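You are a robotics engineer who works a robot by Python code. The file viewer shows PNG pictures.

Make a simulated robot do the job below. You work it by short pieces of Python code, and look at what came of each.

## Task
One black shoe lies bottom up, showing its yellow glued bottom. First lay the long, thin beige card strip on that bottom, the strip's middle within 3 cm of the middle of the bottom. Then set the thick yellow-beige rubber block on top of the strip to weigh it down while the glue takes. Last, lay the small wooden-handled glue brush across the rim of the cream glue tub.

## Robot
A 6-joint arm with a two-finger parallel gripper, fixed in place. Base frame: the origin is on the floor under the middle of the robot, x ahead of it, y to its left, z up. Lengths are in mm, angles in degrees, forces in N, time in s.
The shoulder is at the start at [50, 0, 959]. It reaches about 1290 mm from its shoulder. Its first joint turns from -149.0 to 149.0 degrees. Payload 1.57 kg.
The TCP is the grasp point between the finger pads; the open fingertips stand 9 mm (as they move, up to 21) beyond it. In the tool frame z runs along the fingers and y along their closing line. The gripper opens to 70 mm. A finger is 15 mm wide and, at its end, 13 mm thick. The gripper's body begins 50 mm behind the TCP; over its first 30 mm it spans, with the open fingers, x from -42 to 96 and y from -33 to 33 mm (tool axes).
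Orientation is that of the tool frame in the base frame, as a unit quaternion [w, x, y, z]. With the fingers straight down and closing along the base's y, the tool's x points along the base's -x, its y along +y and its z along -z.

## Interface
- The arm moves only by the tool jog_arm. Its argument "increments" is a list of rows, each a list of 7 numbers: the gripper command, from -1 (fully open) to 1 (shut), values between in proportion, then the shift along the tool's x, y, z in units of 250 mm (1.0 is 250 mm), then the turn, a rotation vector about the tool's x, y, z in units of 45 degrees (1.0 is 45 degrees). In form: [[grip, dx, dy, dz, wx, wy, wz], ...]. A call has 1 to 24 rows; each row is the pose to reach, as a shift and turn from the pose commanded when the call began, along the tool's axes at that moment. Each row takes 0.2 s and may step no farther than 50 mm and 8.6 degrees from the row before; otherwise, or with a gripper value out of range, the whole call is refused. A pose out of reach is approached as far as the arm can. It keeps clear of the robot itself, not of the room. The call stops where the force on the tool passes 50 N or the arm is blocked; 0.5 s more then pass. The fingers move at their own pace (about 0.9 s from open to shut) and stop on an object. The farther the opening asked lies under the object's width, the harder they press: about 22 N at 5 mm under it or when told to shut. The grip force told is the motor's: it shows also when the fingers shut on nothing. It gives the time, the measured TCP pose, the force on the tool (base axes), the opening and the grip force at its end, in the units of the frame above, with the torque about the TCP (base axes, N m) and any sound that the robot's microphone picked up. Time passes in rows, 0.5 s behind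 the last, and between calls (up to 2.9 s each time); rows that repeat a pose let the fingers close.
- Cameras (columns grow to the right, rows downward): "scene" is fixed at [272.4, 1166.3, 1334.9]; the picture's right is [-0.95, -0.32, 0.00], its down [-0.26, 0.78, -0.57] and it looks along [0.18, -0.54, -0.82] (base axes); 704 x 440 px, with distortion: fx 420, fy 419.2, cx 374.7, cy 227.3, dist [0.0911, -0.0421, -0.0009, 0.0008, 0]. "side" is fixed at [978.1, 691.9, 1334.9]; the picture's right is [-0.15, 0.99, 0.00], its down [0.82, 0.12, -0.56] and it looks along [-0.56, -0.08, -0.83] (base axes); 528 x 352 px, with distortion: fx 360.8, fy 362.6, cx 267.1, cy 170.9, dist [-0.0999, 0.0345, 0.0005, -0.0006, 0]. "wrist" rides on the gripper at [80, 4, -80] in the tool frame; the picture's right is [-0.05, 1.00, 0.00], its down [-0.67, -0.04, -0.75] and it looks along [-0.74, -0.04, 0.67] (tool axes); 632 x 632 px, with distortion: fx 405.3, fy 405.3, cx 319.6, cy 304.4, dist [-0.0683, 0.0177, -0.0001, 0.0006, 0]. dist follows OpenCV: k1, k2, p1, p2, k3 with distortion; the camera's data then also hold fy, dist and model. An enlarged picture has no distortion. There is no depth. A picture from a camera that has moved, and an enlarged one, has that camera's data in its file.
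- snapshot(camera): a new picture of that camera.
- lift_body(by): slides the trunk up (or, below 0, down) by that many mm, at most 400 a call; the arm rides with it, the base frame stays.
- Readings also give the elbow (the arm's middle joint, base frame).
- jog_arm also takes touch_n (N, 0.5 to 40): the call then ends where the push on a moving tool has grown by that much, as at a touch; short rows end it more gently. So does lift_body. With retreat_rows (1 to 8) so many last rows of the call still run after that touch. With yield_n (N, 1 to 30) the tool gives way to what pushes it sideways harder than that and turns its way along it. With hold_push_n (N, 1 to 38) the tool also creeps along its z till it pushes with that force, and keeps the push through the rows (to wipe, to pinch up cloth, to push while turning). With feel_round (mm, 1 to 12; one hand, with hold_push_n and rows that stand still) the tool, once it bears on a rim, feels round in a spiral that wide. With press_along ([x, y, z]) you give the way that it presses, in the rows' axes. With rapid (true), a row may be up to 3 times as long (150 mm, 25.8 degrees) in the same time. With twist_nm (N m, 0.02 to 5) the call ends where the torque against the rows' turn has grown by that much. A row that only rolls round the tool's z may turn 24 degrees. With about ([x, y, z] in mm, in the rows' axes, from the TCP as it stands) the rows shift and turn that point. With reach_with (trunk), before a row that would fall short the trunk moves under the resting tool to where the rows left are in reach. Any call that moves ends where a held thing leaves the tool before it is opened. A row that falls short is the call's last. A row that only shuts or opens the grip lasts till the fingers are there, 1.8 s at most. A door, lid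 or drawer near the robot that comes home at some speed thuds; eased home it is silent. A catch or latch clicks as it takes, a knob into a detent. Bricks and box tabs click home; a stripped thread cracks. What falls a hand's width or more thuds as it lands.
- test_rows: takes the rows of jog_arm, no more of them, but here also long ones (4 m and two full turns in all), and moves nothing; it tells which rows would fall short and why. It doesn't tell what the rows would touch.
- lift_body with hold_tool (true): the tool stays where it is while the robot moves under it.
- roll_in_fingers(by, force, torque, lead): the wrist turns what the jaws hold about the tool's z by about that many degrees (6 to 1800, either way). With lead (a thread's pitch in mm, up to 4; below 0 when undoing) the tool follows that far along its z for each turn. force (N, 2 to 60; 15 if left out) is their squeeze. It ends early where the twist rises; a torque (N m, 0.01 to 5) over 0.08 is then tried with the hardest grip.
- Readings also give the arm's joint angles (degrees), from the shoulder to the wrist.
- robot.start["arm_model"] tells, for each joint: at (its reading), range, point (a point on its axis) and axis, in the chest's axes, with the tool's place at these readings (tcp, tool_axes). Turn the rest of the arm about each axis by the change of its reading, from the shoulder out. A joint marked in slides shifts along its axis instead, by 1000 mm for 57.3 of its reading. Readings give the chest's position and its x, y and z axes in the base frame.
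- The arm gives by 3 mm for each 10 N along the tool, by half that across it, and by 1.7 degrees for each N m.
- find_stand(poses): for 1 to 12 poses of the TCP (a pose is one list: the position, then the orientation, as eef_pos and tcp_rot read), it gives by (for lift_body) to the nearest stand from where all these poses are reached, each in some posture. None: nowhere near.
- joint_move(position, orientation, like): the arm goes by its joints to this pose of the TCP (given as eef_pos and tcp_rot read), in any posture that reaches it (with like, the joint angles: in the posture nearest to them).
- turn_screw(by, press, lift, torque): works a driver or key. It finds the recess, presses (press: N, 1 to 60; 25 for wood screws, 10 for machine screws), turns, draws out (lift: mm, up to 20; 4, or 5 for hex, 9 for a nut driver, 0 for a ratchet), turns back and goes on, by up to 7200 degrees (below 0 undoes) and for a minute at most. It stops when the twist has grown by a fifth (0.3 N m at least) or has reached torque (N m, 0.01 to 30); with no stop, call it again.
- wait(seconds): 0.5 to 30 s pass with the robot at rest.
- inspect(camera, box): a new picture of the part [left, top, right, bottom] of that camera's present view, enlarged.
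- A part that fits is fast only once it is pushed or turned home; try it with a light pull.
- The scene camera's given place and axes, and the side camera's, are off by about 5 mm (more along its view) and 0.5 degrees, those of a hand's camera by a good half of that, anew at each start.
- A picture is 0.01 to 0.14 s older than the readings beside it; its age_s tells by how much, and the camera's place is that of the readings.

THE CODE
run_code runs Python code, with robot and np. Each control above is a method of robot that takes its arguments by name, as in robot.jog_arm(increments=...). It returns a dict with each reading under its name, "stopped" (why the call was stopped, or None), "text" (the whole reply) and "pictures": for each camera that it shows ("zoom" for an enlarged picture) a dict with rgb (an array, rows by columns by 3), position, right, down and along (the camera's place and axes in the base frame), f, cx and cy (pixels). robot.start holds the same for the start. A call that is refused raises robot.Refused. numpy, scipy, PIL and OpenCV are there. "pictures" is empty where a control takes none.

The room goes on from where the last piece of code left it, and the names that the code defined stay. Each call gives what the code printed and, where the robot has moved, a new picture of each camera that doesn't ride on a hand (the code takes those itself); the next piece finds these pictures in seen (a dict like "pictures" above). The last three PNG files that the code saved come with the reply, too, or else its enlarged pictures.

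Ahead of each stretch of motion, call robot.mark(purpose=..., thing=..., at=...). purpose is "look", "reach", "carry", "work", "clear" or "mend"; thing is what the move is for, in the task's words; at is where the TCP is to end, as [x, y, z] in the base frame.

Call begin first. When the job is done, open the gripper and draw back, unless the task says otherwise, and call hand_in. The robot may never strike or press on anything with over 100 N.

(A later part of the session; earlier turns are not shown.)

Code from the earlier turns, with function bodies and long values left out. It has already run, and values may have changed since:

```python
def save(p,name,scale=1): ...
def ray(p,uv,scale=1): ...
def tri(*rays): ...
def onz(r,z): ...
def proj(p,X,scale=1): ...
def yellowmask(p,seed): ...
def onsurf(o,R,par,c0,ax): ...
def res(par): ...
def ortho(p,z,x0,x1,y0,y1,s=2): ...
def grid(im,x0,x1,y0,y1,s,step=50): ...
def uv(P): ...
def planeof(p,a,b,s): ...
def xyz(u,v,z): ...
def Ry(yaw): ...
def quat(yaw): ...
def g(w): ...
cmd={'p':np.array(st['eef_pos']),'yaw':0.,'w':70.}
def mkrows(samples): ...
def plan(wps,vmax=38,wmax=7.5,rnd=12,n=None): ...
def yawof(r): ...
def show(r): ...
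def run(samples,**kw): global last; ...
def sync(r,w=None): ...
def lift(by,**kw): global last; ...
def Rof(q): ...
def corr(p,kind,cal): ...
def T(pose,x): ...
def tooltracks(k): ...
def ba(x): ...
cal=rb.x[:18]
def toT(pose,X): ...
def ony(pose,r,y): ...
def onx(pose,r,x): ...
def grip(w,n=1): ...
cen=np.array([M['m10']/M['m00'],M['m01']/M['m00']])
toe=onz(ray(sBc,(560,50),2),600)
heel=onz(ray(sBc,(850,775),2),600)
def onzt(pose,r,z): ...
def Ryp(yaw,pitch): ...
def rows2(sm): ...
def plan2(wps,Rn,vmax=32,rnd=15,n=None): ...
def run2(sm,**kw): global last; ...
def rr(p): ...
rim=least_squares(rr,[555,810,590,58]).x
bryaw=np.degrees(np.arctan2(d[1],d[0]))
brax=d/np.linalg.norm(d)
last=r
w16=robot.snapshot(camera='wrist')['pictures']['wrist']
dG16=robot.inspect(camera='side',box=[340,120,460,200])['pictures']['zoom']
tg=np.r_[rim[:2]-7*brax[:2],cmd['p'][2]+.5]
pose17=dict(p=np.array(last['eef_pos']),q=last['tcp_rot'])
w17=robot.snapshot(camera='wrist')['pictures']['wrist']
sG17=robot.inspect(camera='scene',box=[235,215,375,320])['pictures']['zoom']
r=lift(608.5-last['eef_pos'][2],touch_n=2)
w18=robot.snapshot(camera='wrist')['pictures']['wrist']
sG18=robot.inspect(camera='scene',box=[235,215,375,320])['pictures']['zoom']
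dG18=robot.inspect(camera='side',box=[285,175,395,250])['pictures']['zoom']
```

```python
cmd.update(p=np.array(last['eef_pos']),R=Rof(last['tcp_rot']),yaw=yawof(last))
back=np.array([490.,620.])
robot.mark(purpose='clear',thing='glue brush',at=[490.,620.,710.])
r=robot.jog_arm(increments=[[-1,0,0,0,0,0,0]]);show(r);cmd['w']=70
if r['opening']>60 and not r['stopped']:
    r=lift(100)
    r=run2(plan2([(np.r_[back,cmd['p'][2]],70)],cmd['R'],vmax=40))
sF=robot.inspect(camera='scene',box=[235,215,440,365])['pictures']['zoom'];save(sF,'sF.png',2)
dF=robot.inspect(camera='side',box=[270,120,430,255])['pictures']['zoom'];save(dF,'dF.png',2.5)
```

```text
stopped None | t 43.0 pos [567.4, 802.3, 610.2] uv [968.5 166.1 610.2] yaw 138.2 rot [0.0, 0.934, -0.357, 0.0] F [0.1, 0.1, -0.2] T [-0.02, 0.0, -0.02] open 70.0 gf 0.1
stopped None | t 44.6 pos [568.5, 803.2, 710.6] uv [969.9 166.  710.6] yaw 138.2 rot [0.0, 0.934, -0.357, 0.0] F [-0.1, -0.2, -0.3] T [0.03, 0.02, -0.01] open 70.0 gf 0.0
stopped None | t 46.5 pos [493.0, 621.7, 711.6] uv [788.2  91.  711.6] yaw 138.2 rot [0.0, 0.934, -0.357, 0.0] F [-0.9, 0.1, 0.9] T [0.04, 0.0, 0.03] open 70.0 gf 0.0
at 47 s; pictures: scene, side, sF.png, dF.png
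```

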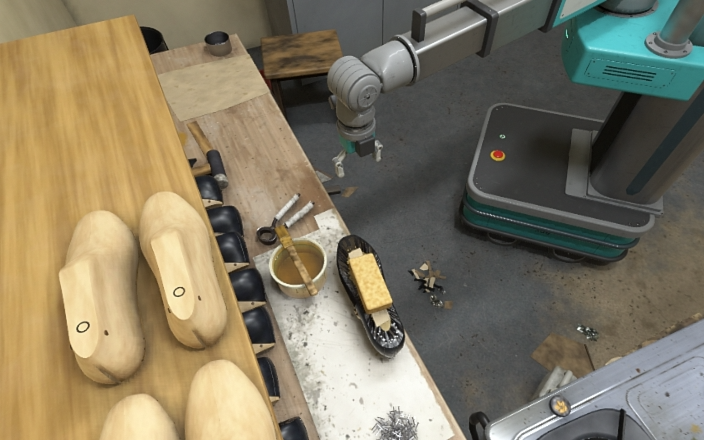

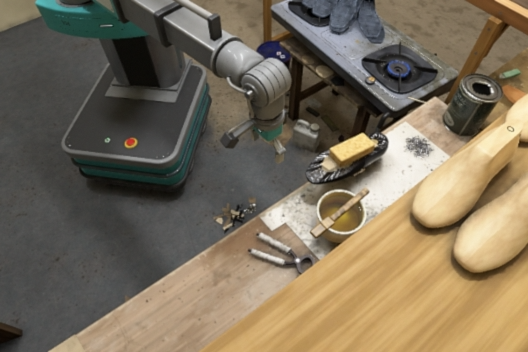

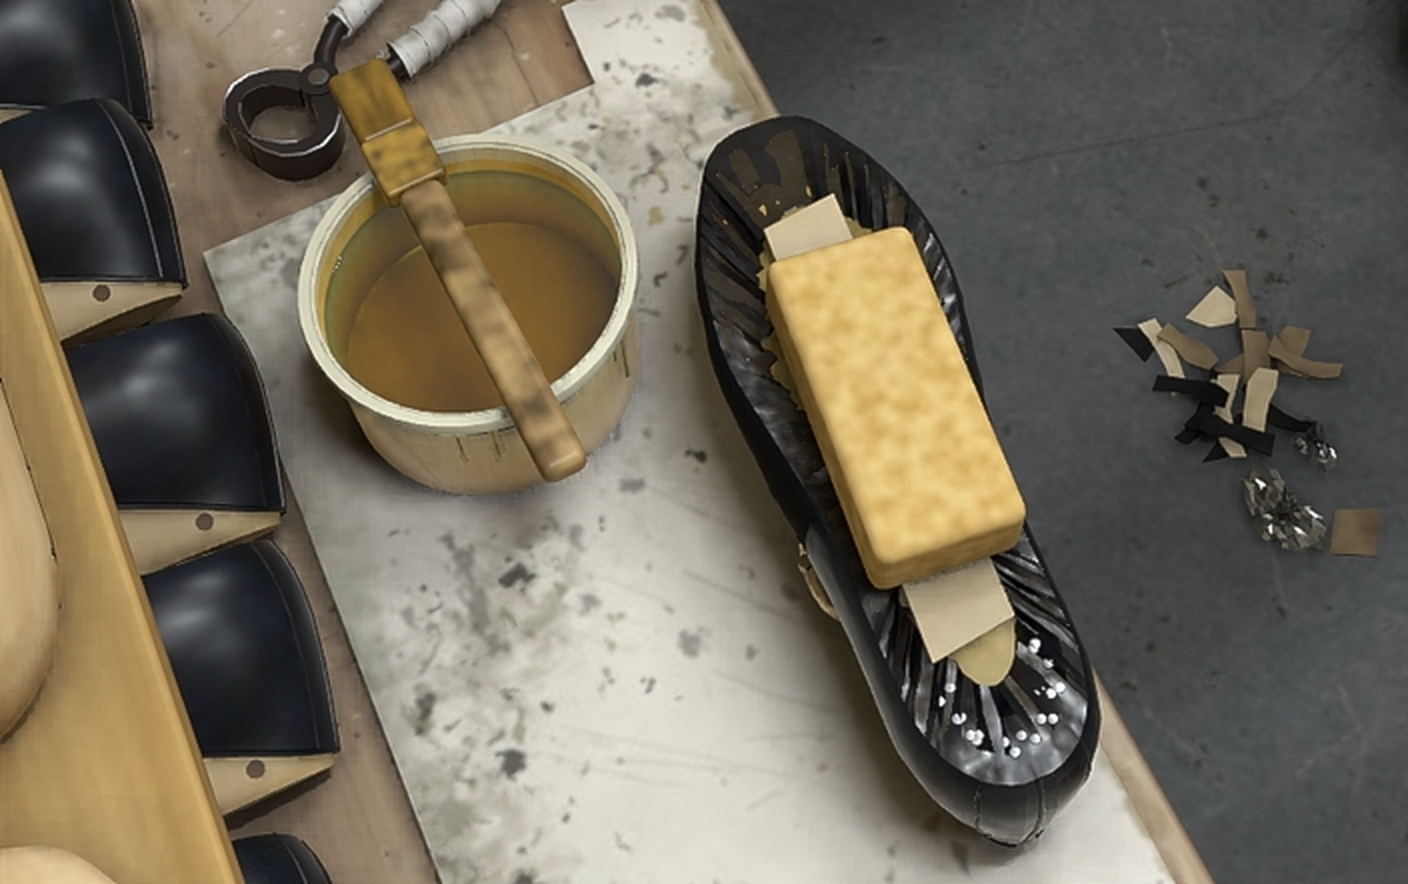

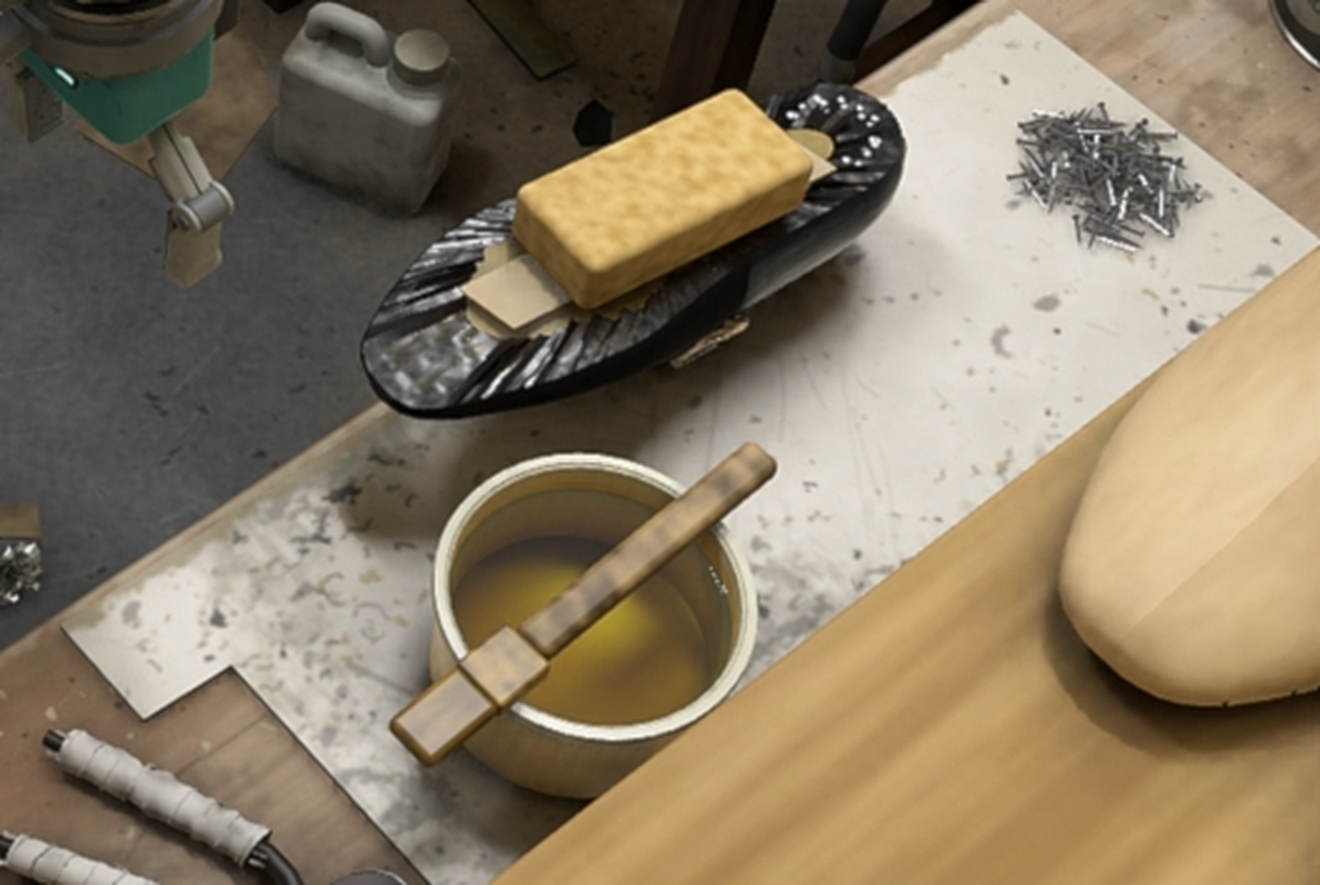

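```python
SF=corr(sF,'s',cal);DF=corr(dF,'d',cal)
P=[tri(ray(SF,a,2),ray(DF,b,2.5))[0] for a,b in [((764,230),(514,329)),((833,193),(462,290)),((932,663),(836,168))]]
P.append(onz(ray(SF,(1015,616),2),P[2][2]));P=np.array(P);m=P.mean(0)
print(P,m,'to yellow centroid',np.linalg.norm(m[:2]-cen),'to toe-heel middle',np.linalg.norm(m[:2]-((toe+heel)/2)[:2]))
print('brush',tri(ray(SF,(355,68),2),ray(DF,(410,738),2.5))[0],tri(ray(SF,(565,465),2),ray(DF,(765,452),2.5))[0],'rim',rim)
```

```text
[[466.  769.8 609.5]
 [449.3 748.8 608.5]
 [365.1 894.8 603. ]
 [345.6 872.7 603. ]] [406.5 821.5 606. ] to yellow centroid 4.105578715944565 to toe-heel middle 1.28168711952181
brush [633.  743.9 596.3] [499.7 865.9 596.9] rim [561.8 806.1 588.1  57.9]
at 47 s; pictures: none, as the robot has not moved
```

Request:
hand_in()

```text
Handed in.
```

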